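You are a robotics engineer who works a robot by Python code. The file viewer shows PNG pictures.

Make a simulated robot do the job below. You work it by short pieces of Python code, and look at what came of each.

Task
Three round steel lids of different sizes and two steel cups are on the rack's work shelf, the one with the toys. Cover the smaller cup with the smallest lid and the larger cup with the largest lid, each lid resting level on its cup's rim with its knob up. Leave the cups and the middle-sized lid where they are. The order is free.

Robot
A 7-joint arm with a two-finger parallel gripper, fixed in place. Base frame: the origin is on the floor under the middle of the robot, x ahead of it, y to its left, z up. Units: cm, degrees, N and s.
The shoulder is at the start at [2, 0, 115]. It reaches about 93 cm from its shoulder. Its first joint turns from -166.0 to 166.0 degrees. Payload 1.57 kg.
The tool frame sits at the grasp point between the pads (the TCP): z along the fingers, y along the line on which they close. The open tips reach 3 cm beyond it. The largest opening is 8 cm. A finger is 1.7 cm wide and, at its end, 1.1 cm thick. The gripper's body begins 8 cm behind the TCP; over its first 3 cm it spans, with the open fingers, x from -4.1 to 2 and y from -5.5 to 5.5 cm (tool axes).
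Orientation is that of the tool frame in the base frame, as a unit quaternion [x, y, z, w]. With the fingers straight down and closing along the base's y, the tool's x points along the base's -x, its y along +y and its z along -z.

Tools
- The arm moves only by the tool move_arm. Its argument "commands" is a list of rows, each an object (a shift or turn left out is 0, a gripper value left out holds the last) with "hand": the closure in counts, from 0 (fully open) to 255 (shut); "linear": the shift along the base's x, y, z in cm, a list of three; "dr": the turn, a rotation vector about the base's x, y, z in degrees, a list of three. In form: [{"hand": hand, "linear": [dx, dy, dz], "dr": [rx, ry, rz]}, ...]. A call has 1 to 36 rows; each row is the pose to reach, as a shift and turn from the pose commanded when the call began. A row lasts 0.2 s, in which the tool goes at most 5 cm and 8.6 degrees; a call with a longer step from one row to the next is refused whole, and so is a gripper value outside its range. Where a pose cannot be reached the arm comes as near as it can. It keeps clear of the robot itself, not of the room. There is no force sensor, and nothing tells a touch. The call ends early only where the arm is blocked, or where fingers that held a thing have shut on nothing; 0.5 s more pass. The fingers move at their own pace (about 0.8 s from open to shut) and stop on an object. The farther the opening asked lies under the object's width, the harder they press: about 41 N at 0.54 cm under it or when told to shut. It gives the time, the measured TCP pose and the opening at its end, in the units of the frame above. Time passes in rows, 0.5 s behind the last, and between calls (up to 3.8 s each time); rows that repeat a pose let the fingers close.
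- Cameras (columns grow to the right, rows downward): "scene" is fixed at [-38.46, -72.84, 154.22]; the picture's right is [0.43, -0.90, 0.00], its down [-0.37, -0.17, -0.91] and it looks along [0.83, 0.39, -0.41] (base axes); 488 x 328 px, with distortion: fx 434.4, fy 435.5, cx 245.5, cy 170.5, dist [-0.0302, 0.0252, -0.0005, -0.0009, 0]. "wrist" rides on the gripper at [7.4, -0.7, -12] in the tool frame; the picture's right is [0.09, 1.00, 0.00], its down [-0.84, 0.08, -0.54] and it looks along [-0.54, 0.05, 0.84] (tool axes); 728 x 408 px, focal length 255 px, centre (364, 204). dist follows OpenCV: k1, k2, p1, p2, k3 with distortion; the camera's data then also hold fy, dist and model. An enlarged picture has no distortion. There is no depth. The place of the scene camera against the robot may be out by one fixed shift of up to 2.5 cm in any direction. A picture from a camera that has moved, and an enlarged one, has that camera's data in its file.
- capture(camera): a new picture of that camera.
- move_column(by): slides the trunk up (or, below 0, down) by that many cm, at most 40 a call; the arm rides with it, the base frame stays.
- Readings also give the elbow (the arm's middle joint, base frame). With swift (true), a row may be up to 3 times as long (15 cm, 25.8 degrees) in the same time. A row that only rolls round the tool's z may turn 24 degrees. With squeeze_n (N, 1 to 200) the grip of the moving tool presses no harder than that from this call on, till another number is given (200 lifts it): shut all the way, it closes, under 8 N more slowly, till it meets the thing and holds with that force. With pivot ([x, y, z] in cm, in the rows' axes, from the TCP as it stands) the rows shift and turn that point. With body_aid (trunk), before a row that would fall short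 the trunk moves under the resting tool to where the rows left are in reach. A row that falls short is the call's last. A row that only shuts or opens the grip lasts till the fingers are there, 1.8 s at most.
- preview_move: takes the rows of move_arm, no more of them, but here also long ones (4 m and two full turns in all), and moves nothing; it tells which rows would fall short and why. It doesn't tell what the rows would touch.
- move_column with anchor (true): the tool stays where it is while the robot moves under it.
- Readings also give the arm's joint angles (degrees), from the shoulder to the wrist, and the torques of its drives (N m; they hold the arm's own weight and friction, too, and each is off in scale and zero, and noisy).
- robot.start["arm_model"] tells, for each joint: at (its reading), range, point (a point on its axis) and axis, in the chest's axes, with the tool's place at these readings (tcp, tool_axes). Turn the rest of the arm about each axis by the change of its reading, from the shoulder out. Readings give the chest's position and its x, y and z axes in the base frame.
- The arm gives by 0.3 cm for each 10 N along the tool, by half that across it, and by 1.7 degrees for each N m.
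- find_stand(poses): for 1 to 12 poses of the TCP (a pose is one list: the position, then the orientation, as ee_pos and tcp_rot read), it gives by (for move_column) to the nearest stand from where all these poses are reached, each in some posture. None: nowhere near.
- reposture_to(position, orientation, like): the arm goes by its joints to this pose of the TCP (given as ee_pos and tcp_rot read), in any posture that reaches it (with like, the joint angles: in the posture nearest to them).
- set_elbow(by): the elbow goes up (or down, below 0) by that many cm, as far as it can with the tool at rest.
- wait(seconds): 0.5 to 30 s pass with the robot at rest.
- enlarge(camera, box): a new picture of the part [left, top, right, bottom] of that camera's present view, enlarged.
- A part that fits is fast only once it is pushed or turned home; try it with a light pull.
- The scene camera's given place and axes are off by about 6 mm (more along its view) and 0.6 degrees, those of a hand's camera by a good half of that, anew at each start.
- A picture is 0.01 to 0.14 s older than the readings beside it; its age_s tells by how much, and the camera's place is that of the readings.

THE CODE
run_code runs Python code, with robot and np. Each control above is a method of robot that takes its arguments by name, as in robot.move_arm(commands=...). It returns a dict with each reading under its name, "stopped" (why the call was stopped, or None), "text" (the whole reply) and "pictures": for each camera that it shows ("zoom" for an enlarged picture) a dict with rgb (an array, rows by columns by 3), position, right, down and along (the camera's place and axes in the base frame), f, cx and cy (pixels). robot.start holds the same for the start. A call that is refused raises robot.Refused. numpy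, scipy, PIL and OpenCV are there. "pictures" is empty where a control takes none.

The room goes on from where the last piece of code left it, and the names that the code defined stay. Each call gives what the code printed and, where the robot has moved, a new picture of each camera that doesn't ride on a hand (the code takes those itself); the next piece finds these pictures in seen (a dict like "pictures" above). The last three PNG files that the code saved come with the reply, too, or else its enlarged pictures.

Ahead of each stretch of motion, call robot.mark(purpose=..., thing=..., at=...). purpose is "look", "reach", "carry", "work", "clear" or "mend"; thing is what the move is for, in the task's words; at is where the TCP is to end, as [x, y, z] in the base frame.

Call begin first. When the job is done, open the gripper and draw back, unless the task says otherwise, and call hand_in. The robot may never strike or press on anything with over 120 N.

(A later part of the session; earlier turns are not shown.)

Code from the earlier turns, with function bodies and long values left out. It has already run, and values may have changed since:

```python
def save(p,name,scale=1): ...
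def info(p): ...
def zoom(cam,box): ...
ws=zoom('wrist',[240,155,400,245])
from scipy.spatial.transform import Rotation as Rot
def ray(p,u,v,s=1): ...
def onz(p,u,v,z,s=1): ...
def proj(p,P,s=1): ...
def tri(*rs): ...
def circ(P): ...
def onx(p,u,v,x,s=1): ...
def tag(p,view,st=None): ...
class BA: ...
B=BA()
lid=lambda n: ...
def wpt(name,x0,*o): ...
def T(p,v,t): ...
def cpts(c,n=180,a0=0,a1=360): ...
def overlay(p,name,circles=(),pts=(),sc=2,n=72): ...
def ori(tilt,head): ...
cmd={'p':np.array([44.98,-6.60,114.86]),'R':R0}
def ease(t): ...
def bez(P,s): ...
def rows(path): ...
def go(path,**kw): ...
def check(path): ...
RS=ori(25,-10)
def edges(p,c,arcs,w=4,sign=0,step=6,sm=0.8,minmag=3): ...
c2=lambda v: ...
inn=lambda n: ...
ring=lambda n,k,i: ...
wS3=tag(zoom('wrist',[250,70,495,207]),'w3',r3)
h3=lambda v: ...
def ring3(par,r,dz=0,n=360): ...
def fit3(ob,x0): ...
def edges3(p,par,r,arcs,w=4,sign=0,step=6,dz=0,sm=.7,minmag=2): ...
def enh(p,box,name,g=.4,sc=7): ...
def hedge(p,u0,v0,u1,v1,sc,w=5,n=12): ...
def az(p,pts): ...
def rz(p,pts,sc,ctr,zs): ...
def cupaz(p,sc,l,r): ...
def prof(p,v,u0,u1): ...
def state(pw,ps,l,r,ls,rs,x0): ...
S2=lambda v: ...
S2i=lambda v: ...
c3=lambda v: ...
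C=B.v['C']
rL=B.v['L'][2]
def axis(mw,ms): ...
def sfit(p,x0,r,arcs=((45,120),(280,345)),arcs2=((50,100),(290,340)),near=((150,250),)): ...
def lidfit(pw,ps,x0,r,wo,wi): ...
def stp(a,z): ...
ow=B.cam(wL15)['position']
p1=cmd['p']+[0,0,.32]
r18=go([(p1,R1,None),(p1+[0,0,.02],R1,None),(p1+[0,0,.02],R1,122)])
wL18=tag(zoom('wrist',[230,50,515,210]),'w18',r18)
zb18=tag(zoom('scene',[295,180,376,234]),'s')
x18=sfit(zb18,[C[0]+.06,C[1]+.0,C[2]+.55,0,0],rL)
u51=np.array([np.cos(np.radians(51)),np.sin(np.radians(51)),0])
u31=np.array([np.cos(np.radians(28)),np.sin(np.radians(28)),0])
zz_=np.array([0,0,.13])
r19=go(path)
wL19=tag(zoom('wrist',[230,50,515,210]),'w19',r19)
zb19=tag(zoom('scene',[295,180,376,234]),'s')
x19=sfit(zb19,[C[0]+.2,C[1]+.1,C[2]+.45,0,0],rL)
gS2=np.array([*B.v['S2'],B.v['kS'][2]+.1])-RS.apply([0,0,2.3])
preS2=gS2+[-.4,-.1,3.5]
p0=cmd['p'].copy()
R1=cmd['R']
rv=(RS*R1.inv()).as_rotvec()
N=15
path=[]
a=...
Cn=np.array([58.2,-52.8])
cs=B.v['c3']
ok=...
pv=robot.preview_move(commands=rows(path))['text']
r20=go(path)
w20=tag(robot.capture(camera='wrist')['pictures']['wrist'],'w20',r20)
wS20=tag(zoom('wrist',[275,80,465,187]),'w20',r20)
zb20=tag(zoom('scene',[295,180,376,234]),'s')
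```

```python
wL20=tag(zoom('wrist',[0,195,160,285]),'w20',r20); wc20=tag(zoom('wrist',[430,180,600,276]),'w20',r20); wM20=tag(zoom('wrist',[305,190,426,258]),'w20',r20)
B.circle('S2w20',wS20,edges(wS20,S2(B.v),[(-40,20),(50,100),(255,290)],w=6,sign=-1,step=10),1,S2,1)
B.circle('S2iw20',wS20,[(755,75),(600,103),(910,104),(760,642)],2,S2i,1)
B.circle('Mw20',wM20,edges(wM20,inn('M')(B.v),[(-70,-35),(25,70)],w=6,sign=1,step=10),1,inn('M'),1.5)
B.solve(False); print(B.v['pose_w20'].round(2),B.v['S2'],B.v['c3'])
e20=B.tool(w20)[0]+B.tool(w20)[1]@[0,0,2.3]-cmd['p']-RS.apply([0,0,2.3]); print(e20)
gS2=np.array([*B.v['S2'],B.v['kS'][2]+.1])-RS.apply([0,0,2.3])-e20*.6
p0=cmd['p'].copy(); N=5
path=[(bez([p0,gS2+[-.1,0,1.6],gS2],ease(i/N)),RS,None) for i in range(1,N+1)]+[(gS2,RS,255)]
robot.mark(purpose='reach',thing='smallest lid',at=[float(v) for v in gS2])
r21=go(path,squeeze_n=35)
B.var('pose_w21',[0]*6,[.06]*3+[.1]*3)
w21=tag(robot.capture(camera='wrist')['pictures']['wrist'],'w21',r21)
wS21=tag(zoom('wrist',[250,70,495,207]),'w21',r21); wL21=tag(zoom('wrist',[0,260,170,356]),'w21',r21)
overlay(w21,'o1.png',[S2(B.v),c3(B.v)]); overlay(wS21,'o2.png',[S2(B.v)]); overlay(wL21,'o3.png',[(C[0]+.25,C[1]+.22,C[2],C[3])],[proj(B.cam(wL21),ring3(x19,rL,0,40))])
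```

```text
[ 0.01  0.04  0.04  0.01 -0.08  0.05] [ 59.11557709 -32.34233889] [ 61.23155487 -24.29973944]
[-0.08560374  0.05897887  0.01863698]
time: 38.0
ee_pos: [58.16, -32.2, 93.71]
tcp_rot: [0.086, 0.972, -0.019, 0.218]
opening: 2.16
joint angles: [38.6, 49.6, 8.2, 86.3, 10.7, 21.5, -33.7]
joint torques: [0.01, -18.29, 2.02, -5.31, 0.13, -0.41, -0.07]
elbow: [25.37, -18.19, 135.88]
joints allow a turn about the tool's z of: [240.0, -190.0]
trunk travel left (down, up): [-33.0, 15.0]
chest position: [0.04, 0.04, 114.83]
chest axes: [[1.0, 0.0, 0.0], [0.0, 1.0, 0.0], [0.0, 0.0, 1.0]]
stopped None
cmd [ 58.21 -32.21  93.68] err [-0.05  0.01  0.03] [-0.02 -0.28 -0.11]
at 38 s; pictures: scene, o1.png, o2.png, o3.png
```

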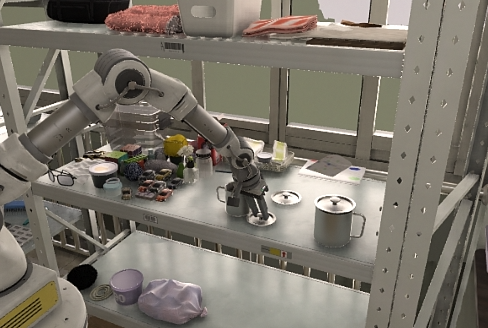

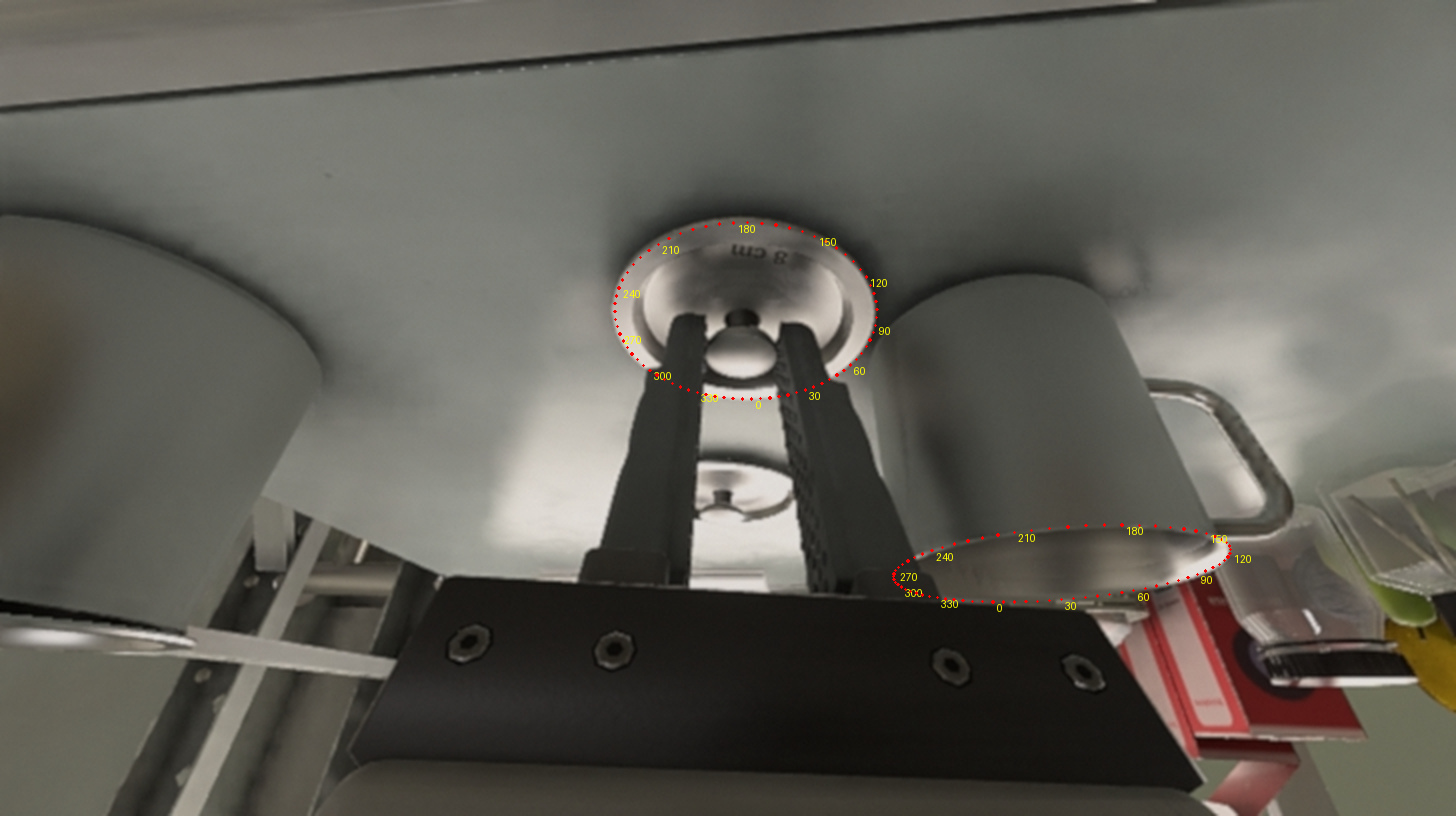

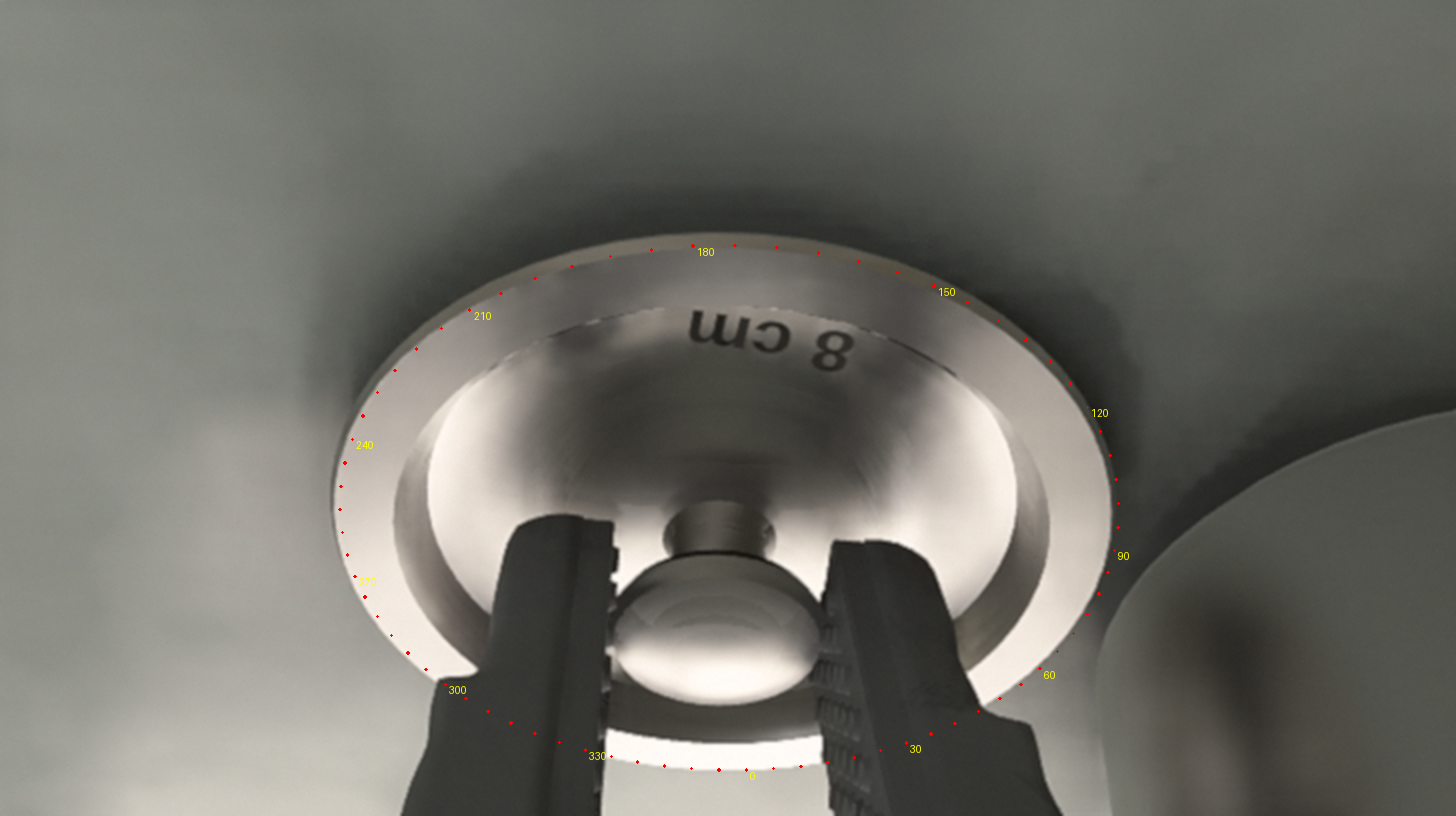

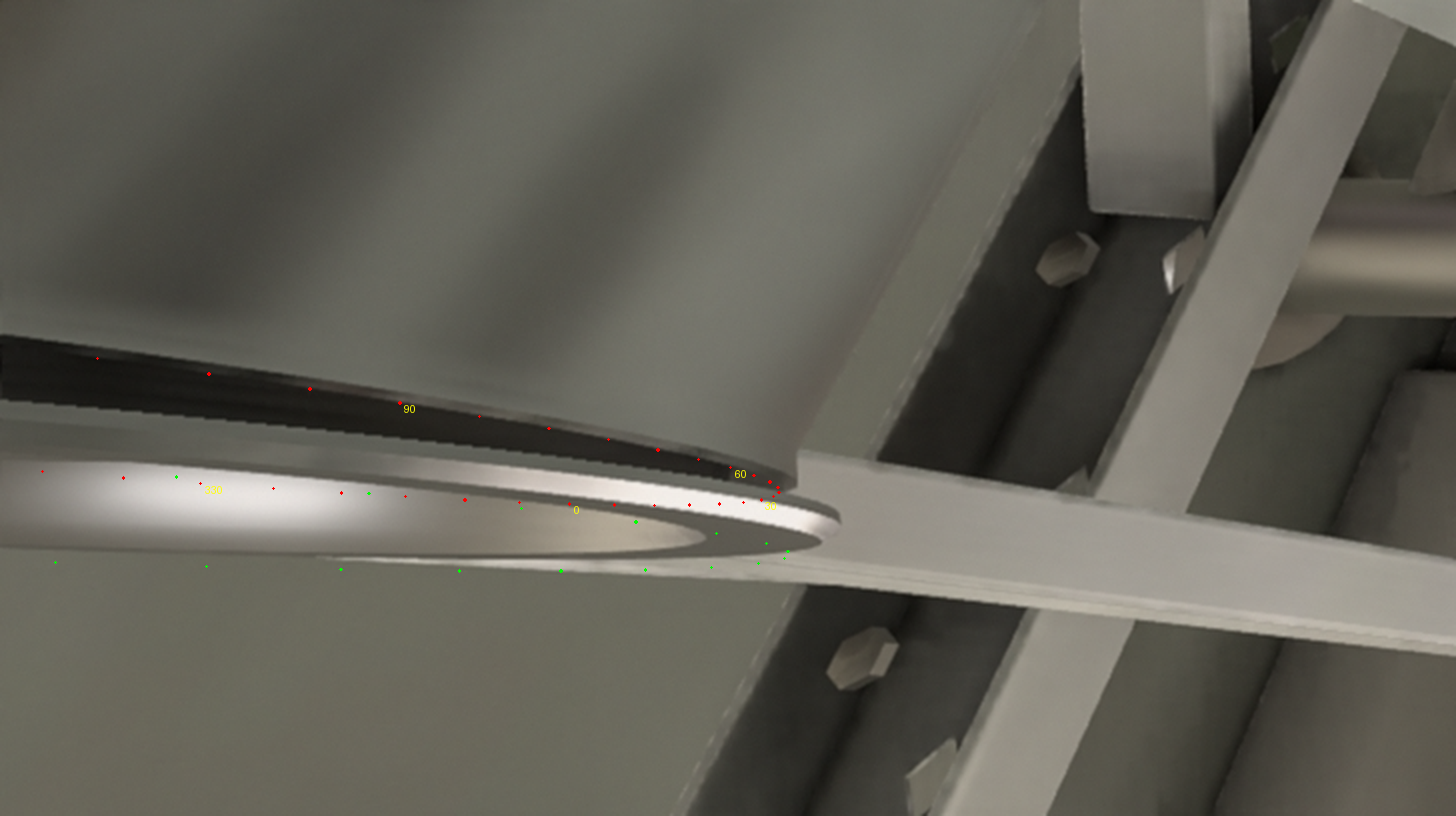

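```python
rS=B.v['S'][2]; fw=B.v['fw'][0]
woS=[(722,247),(1111,510),(725,770),(335,503)]; wiS=[(393,520),(722,306),(1050,528),(725,743),(560,331),(920,354),(450,642)]
x21=fit3([(wS21,2,rS,0,woS),(wS21,2,rS-fw,0,wiS)],[59.1,-32.35,90.7,0,0])
offS=np.array(r21['ee_pos'])-x21[:3]; print(offS)
c=np.array(c3(B.v)); plS=c[:3]+[0,0,.62]+offS; hov=plS+[0,0,1.2]
p0=cmd['p'].copy(); N=13
path=[(bez([p0,p0+[-.3,-1.2,8],p0+[-.7,-2.6,14],hov+[-.3,-1.2,2.6],hov],ease(i/N)),RS,None) for i in range(1,N+1)]
ok=True
for p,_,_ in path:
    l=p-offS; gap=np.hypot(l[0]-c[0],l[1]-c[1])-8.05; h=l[2]-.7-c[2]; print(l.round(1),round(gap,1),round(h,1)); ok&=(gap>.6 or h>1.0 or (h<-5 and gap>.3))
assert ok
robot.mark(purpose='carry',thing='smallest lid onto the smaller cup',at=[float(v) for v in plS])
r22=go(path)
B.var('pose_w22',[0]*6,[.06]*3+[.1]*3)
wS22=tag(zoom('wrist',[250,70,495,207]),'w22',r22)
zs22=tag(zoom('scene',[198,165,279,219]),'s')
l22=tuple(np.array(r22['ee_pos'])-offS)+(rS,)
overlay(wS22,'o2.png',[l22,c]); overlay(zs22,'o3.png',[l22,c],sc=3,n=25)
```

```text
[ 59.12 -32.42  90.67   0.48   0.08] rms 0.36
[-0.9561225   0.21625632  3.04234623]
[ 59.1 -32.5  91.2] 0.4 -7.3
[ 59.1 -32.7  92.6] 0.6 -5.8
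[ 59.  -33.   94.7] 0.9 -3.8
[ 59.  -33.1  97. ] 1.1 -1.4
[ 59.  -32.9  99.1] 0.8 0.7
[ 59.2 -32.1 100.8] -0.0 2.3
[ 59.6 -30.7 101.7] -1.4 3.3
[ 60.  -28.9 101.9] -3.3 3.4
[ 60.5 -27.1 101.5] -5.1 3.1
[ 60.9 -25.7 100.9] -6.6 2.4
[ 61.1 -24.8 100.2] -7.5 1.8
[ 61.2 -24.4  99.7] -8.0 1.3
[ 61.2 -24.3  99.6] -8.0 1.1
time: 41.0
ee_pos: [60.19, -24.05, 102.57]
tcp_rot: [0.086, 0.972, -0.019, 0.218]
opening: 2.15
joint angles: [27.3, 38.1, 3.8, 90.2, 8.3, 27.5, -21.3]
joint torques: [0.53, -16.66, 1.74, -6.13, 0.16, -0.49, -0.17]
elbow: [23.96, -11.19, 141.3]
joints allow a turn about the tool's z of: [230.0, -200.0]
trunk travel left (down, up): [-33.0, 15.0]
chest position: [0.05, 0.04, 114.83]
chest axes: [[1.0, 0.0, -0.0001], [0.0, 1.0, 0.0], [0.0001, 0.0, 1.0]]
stopped None
cmd [ 60.28 -24.08 102.6 ] err [-0.09  0.03 -0.03] [-0.02 -0.28 -0.11]
at 41 s; pictures: scene, o2.png, o3.png
```

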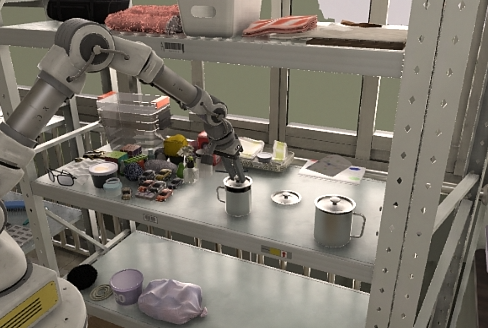

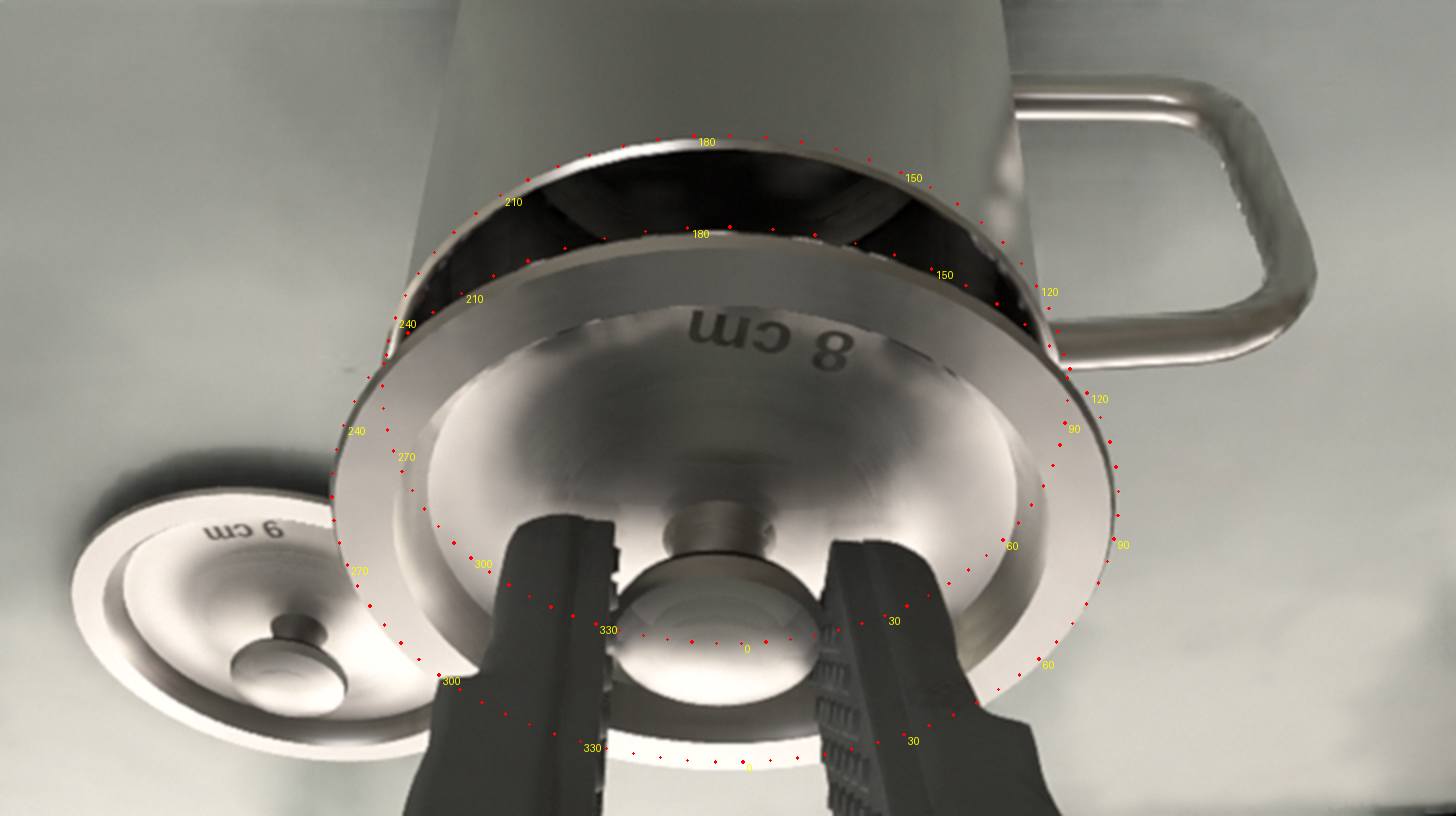

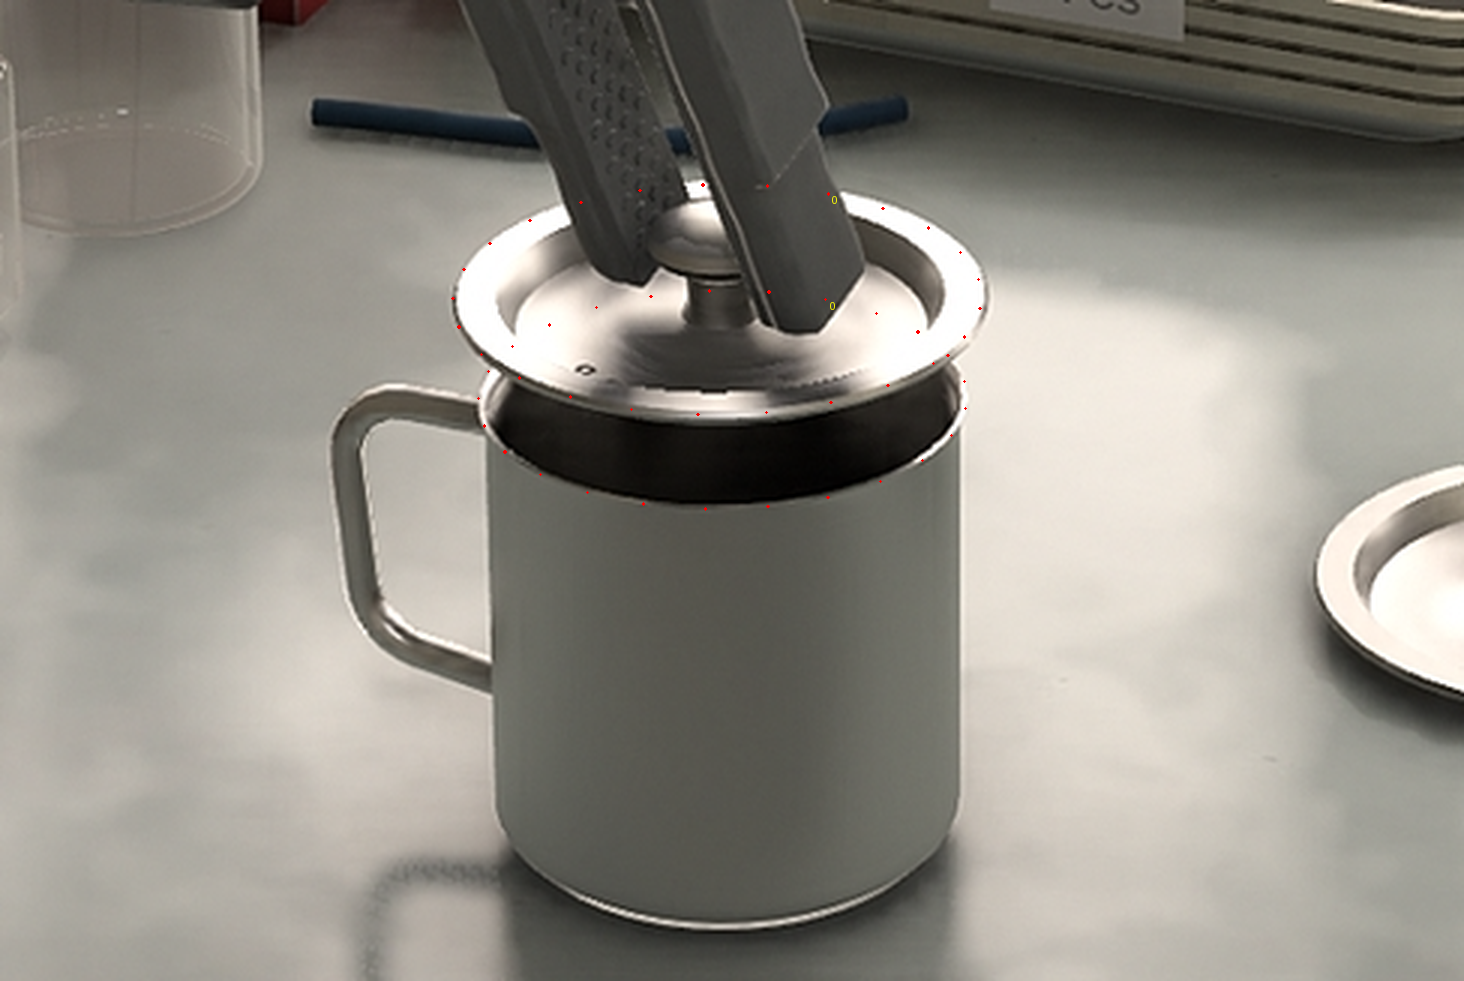

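```python
print(prof(zs22,99,145,156),145,prof(zs22,98,324,335),324,prof(wS22,250,160,171),160,prof(wS22,253,552,563),552)
def offs(pw,ps,wl_,wr_,sl_,sr_,lw,ls):
    global ow
    mw,hw=cupaz(pw,2,wl_,wr_); ms,hs=cupaz(ps,3,sl_,sr_); ow=B.cam(pw)['position']
    a=az(pw,lw); Pc=axis(mw,ms); Pl=axis(a.mean(),az(ps,ls).mean())
    dc=3.747/np.sin(np.radians(hw)); dl=4.17/np.sin(np.radians(abs(a[0]-a[1])/2))
    print('cup',Pc,'off',Pl-Pc,'radial by width',round(dl-dc,2),'lat',round(np.radians(a.mean()-mw)*dc,3))
offs(wS22,zs22,(459,10,410,265),(1001,5,1010,65),(486,460,495,790),(961,450,960,790),[(165,250),(557.5,253)],[(150,99),(329.5,98)])
x22=lidfit(wS22,zs22,[*l22[:3],0,0],rS,woS,wiS); print(x22[:3]-c[:3])
sfit(zs22,[c[0],c[1],c[2]+1.8,0,0],rS,arcs=((65,135),(290,350)),arcs2=((70,110),(300,345)),near=((160,260),))
```

```text
[157 158 159 159 168 154  79 219 255 254 255] 145 [255 255 255 253 166 172 232 224 221 221 221] 324 [ 99  91  81  75  79  99 121 160 183 184 183] 160 [192 195 187 138  86 112 173 181 178 177 177] 552
cup [ 61.11 -24.35   0.  ] off [0.12 0.07 0.  ] radial by width 0.11 lat 0.078
[ 61.3  -24.3   99.55   0.48   0.26] rms 1.2
[ 61.3  -24.3   99.56   0.68   0.2 ] rms 0.74
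[ 61.31 -24.3   99.55   0.54   0.24] rms 0.76
[0.0750069  0.00018786 1.81684281]
scene fit [ 61.22 -24.28  99.58  -0.    -0.01] rms 1.06
at 41 s; pictures: none, as the robot has not moved
```

```python
oS=B.tool(wS22)[0]-x22[:3]; print(oS)
l0=cmd['p']-oS
def stp(d,yaw):
    dR=Rot.from_euler('z',yaw,degrees=True); return (l0+np.array(d)+dR.apply(oS),dR*RS,None)
path=[stp([0,-.07*a,-z],0) for a,z in [(.6,.3),(1,.85),(1,1.3),(1,1.52)]]
for i in range(1,9):
    s=i/8; path.append(stp([-.42*s,-.07+.14*s,-1.52-.04*s],-23*ease(.1+.9*s)))
robot.mark(purpose='carry',thing='smallest lid onto the smaller cup',at=[float(v) for v in path[-1][0]])
r23=go(path,squeeze_n=8)
B.var('pose_w23',[0]*6,[.06]*3+[.1]*3)
wS23=tag(zoom('wrist',[250,70,495,207]),'w23',r23)
zs23=tag(zoom('scene',[198,165,279,219]),'s')
kw=dict(arcs=((65,135),(290,350)),arcs2=((70,110),(300,345)),near=((160,260),))
x23=sfit(zs23,[c[0]-.3,c[1]+.1,c[2]+.45,0,0],rS,**kw)
overlay(wS23,'o2.png',[]); overlay(zs23,'o3.png',[],[proj(B.cam(zs23),ring3(x23,rS,0,40))],sc=3,n=25)
```

```text
[-1.11656176  0.24955158  3.01874645]
time: 43.6
ee_pos: [60.0, -23.54, 101.16]
tcp_rot: [0.274, 0.936, -0.062, 0.212]
opening: 2.24
joint angles: [10.1, 39.4, -14.5, 91.8, 8.3, 24.8, 6.5]
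joint torques: [-0.21, -13.05, 0.18, -3.45, 0.19, 0.09, 0.0]
elbow: [27.08, -5.22, 141.04]
joints allow a turn about the tool's z of: [200.0, -230.0]
trunk travel left (down, up): [-33.0, 15.0]
chest position: [0.01, 0.06, 114.83]
chest axes: [[1.0, 0.0, 0.0003], [0.0, 1.0, -0.0002], [-0.0003, 0.0002, 1.0]]
stopped None
cmd [ 60.04 -23.6  101.04] err [-0.04  0.06  0.12] [-0.28 -0.44  0.37]
scene fit [ 60.97 -24.29  98.37  -3.99  -0.5 ] rms 1.03
at 44 s; pictures: scene, o2.png, o3.png
```

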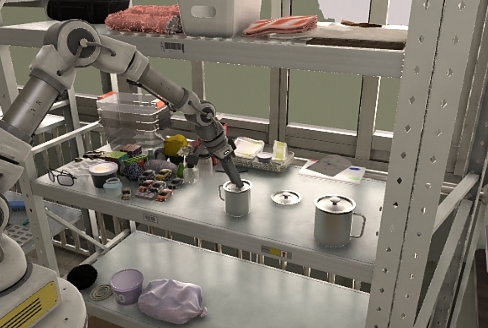

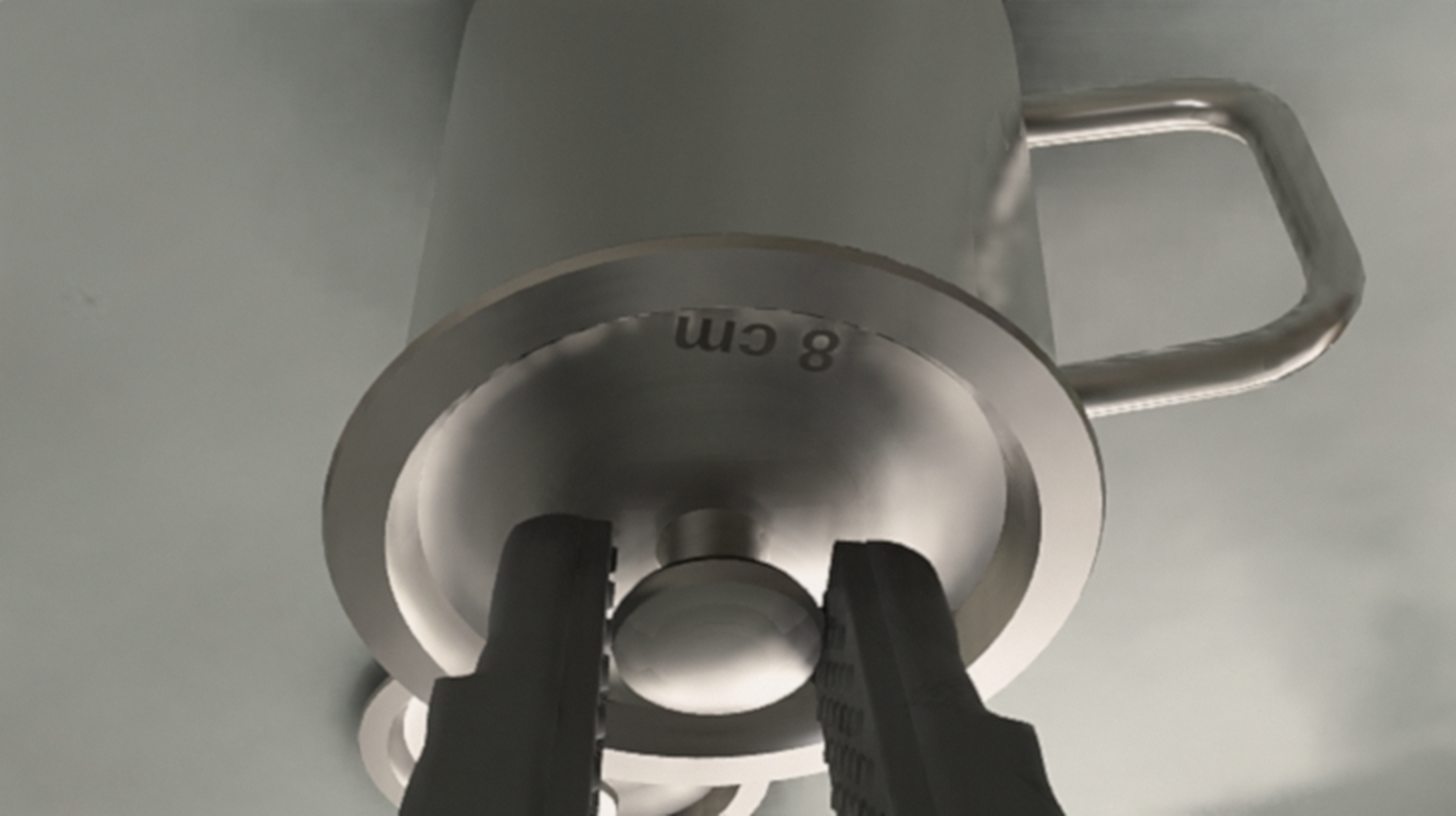

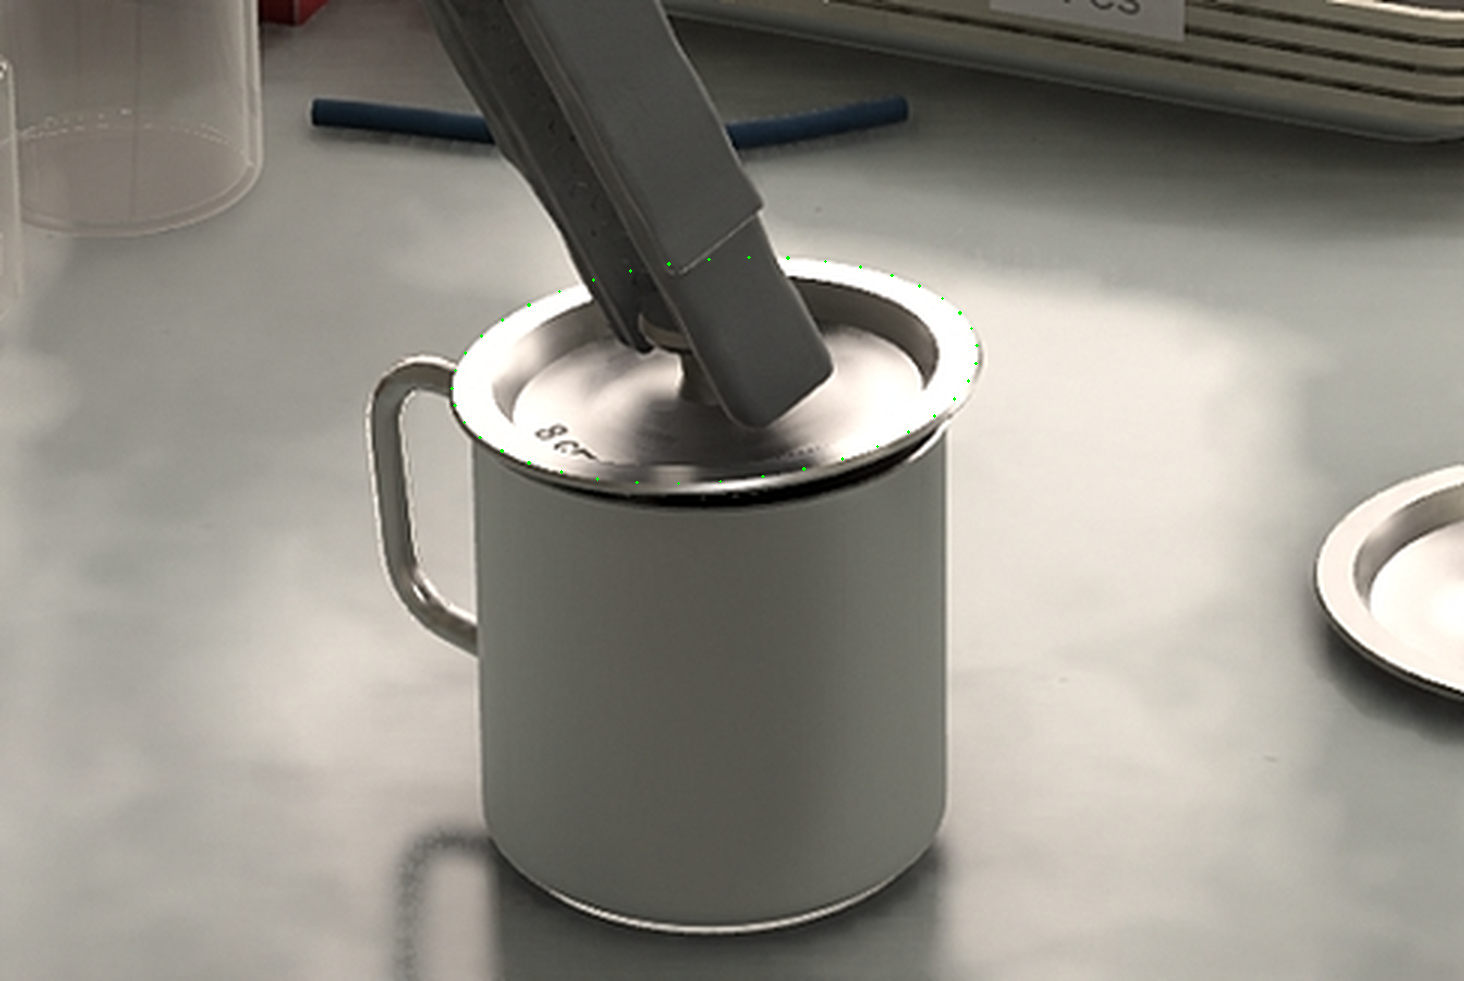

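```python
for nm,p,uv,ctr in [('start',ws,(900,508),B.v['c'][:2]),('3',wS3,(1220,352),B.v['c2']),('22',wS22,(1200,338),B.v['c3']),('23',wS23,(1240,362),B.v['c3']+[-.2,.12])]:
    P=onz(B.cam(p),*uv,96.35,2)[:2]-ctr; print(nm,np.degrees(np.arctan2(P[1],P[0])).round(1),np.linalg.norm(P).round(2))
print(prof(zs23,129,144,155),144,prof(zs23,117,322,333),322,prof(wS23,258,156,167),156,prof(wS23,245,547,558),547)
offs(wS23,zs23,(461,40,412,305),(1015,40,1022,90),(473,470,482,790),(947,450,946,790),[(160.3,258),(552.7,245)],[(149.2,129),(327.5,117)])
x23=lidfit(wS23,zs23,x23,rS,[(725,248),(1102,495),(715,785),(324,515)],[(385,530),(725,308),(1042,515),(715,757),(530,350),(900,341),(440,650)]); print(x23[:3]-c[:3])
```

```text
start 88.8 5.64
3 87.4 5.59
22 88.9 5.53
23 76.4 5.69
[ 92  85  84  84  90  70  81 255 254 254 254] 144 [255 254 254 251 178 197 244 235 233 234 234] 322 [144 144 145 145 133 100  84  84  85  86  86] 156 [192 193 192 164 111 113 160 173 170 170 170] 547
cup [ 61.   -24.16   0.  ] off [ 0.03 -0.13  0.  ] radial by width 0.05 lat -0.098
[ 60.94 -24.26  98.35  -3.95  -0.73] rms 1.6
[ 60.94 -24.26  98.35  -3.91  -0.75] rms 1.47
[ 60.95 -24.26  98.34  -3.79  -0.89] rms 1.22
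[-0.28416482  0.04059447  0.60105545]
at 44 s; pictures: none, as the robot has not moved
```

```python
oS2=B.tool(wS23)[0]-x23[:3]; print(oS2)
p0=cmd['p'].copy(); R1=cmd['R']
def stp(a,z):
    dR=Rot.from_rotvec(np.radians([3.65,.6,0])*a)
    return (p0-oS2+np.array([0,.11,0])*a+[0,0,z]+dR.apply(oS2),dR*R1,None)
path=[stp(a,z) for a,z in [(.15,.35),(.7,.65),(1,.7)]]
robot.mark(purpose='mend',thing='smallest lid onto the smaller cup',at=[float(v) for v in path[-1][0]-[0,0,.4]])
r24=go(path,squeeze_n=38)
B.var('pose_w24',[0]*6,[.06]*3+[.1]*3)
wS24=tag(zoom('wrist',[250,70,495,207]),'w24',r24)
zs24=tag(zoom('scene',[198,165,279,219]),'s')
x24=sfit(zs24,[c[0]-.2,c[1]+.15,c[2]+.95,0,0],rS,**kw)
overlay(wS24,'o2.png',[]); overlay(zs24,'o3.png',[],[proj(B.cam(zs24),ring3(x24,rS,0,40))],sc=3,n=25)
```

```text
[-0.94739005  0.71914496  2.82453381]
time: 44.5
ee_pos: [60.11, -23.64, 101.63]
tcp_rot: [0.284, 0.939, -0.033, 0.193]
opening: 2.19
joint angles: [13.6, 39.4, -11.4, 89.3, 10.5, 29.6, 4.4]
joint torques: [0.11, -16.76, -0.22, -5.73, 0.04, -0.54, -0.04]
elbow: [26.57, -6.86, 140.57]
joints allow a turn about the tool's z of: [200.0, -230.0]
trunk travel left (down, up): [-33.0, 15.0]
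chest position: [0.04, 0.05, 114.83]
chest axes: [[1.0, 0.0, 0.0], [0.0, 1.0, -0.0001], [0.0, 0.0001, 1.0]]
stopped None
cmd [ 60.07 -23.67 101.79] err [ 0.04  0.03 -0.16] [ 0.05  0.08 -0.05]
scene fit [ 60.99 -24.07  98.72   0.14   0.71] rms 1.06
at 45 s; pictures: scene, o2.png, o3.png
```

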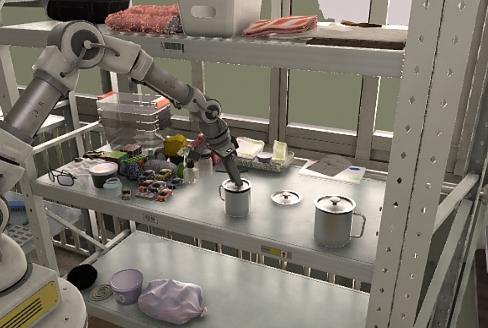

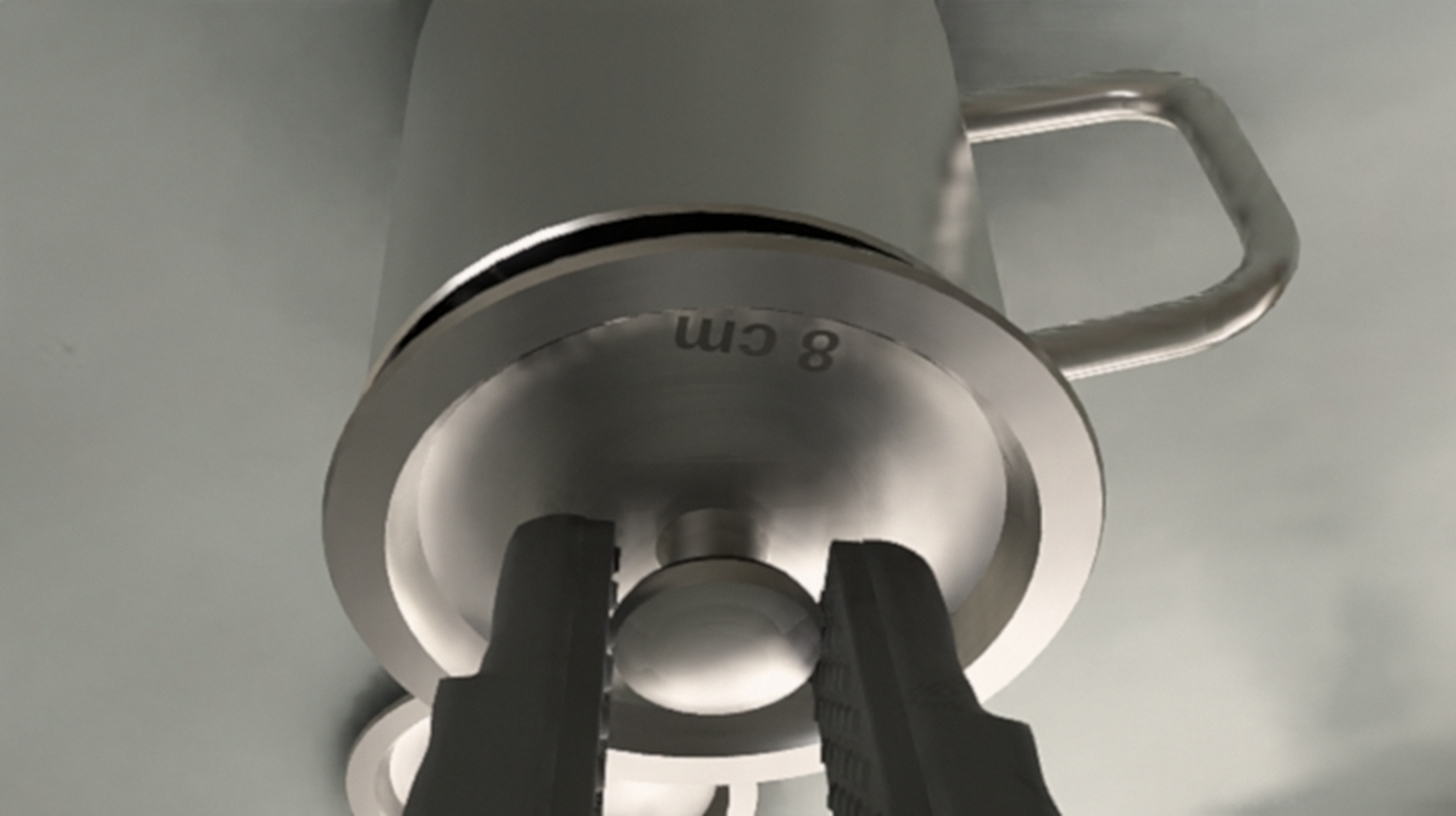

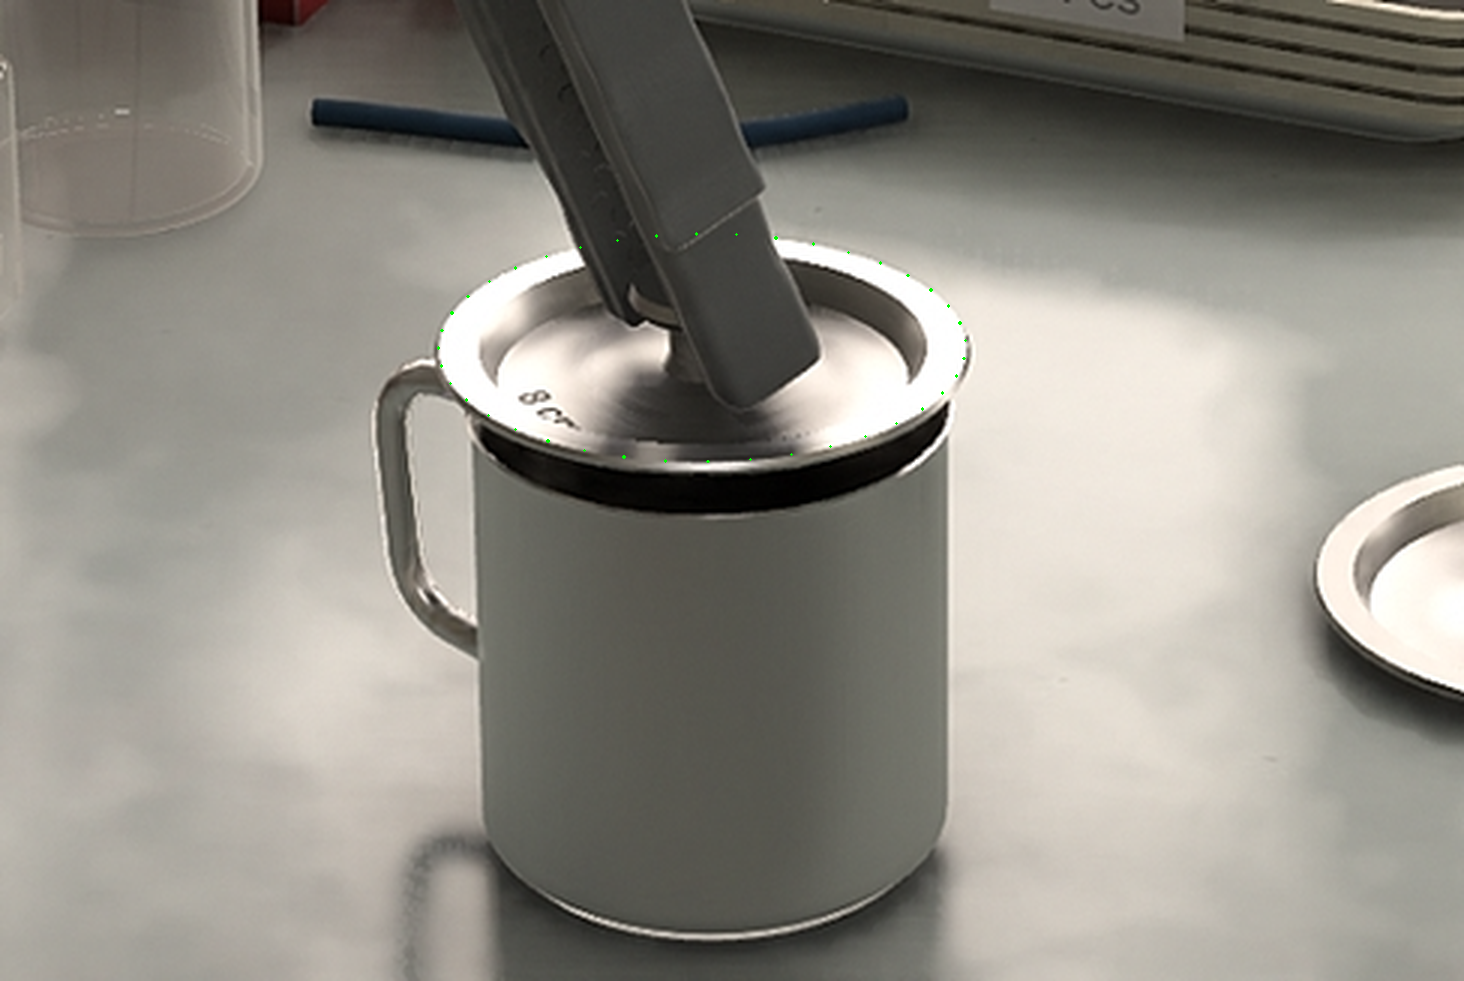

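```python
print(prof(zs24,118,140,151),140,prof(zs24,116,318,329),318)
offs(wS24,zs24,(408,100,374,330),(948,40,958,85),(474,490,482,790),(949,470,947,790),[(160.3,258),(552.7,245)],[(144.5,118),(323.5,116)])
x24=lidfit(wS24,zs24,x24,rS,[(725,248),(1102,495),(715,785),(324,515)],[(385,530),(725,308),(1042,515),(715,757),(530,350),(900,341),(440,650)]); print(x24[2]-c[2])
```

```text
[161 159 149 167 153 109 216 255 254 255 255] 140 [255 255 254 255 155 173 252 234 235 234 234] 318
cup [ 60.78 -24.29   0.  ] off [0.11 0.15 0.  ] radial by width 0.04 lat 0.183
[ 60.89 -24.13  98.79   0.41   0.63] rms 1.47
[ 60.89 -24.13  98.79   0.49   0.6 ] rms 1.18
[ 60.89 -24.13  98.79   0.47   0.6 ] rms 1.18
1.0531099725641582
at 45 s; pictures: none, as the robot has not moved
```

```python
p24=cmd['p'].copy(); R1=cmd['R']; d=np.array([-.13,-.15,0])
path=[(p24+d*a+[0,0,-z],R1,None) for a,z in [(.9,.08),(1,.3),(1,.6),(1,1.1),(1,1.65)]]
robot.mark(purpose='work',thing='smallest lid onto the smaller cup',at=[float(v) for v in p24+d-[0,0,.45]])
r25=go(path)
B.var('pose_w25',[0]*6,[.06]*3+[.1]*3)
wS25=tag(zoom('wrist',[250,70,495,207]),'w25',r25)
zs25=tag(zoom('scene',[198,165,279,219]),'s')
x25=sfit(zs25,[60.8,-24.28,c[2]+.55,0,0],rS,**kw)
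overlay(wS25,'o2.png',[]); overlay(zs25,'o3.png',[],[proj(B.cam(zs25),ring3(x25,rS,0,40))],sc=3,n=25)
```

```text
time: 45.9
ee_pos: [59.97, -23.85, 101.18]
tcp_rot: [0.283, 0.937, -0.037, 0.2]
opening: 2.19
joint angles: [13.7, 39.7, -11.4, 90.2, 10.5, 27.6, 4.2]
joint torques: [1.61, -5.16, 0.32, -0.42, 0.05, 0.74, -0.06]
elbow: [26.62, -6.7, 140.71]
joints allow a turn about the tool's z of: [200.0, -230.0]
trunk travel left (down, up): [-33.0, 15.0]
chest position: [-0.24, 0.08, 115.04]
chest axes: [[1.0, 0.0, 0.0014], [0.0, 1.0, -0.0007], [-0.0014, 0.0007, 1.0]]
stopped None
cmd [ 59.94 -23.82 100.14] err [ 0.03 -0.03  1.04] [-0.64 -0.59 -0.07]
scene fit [ 60.82 -24.32  98.32  -1.98  -1.73] rms 1.01
at 46 s; pictures: scene, o2.png, o3.png
```

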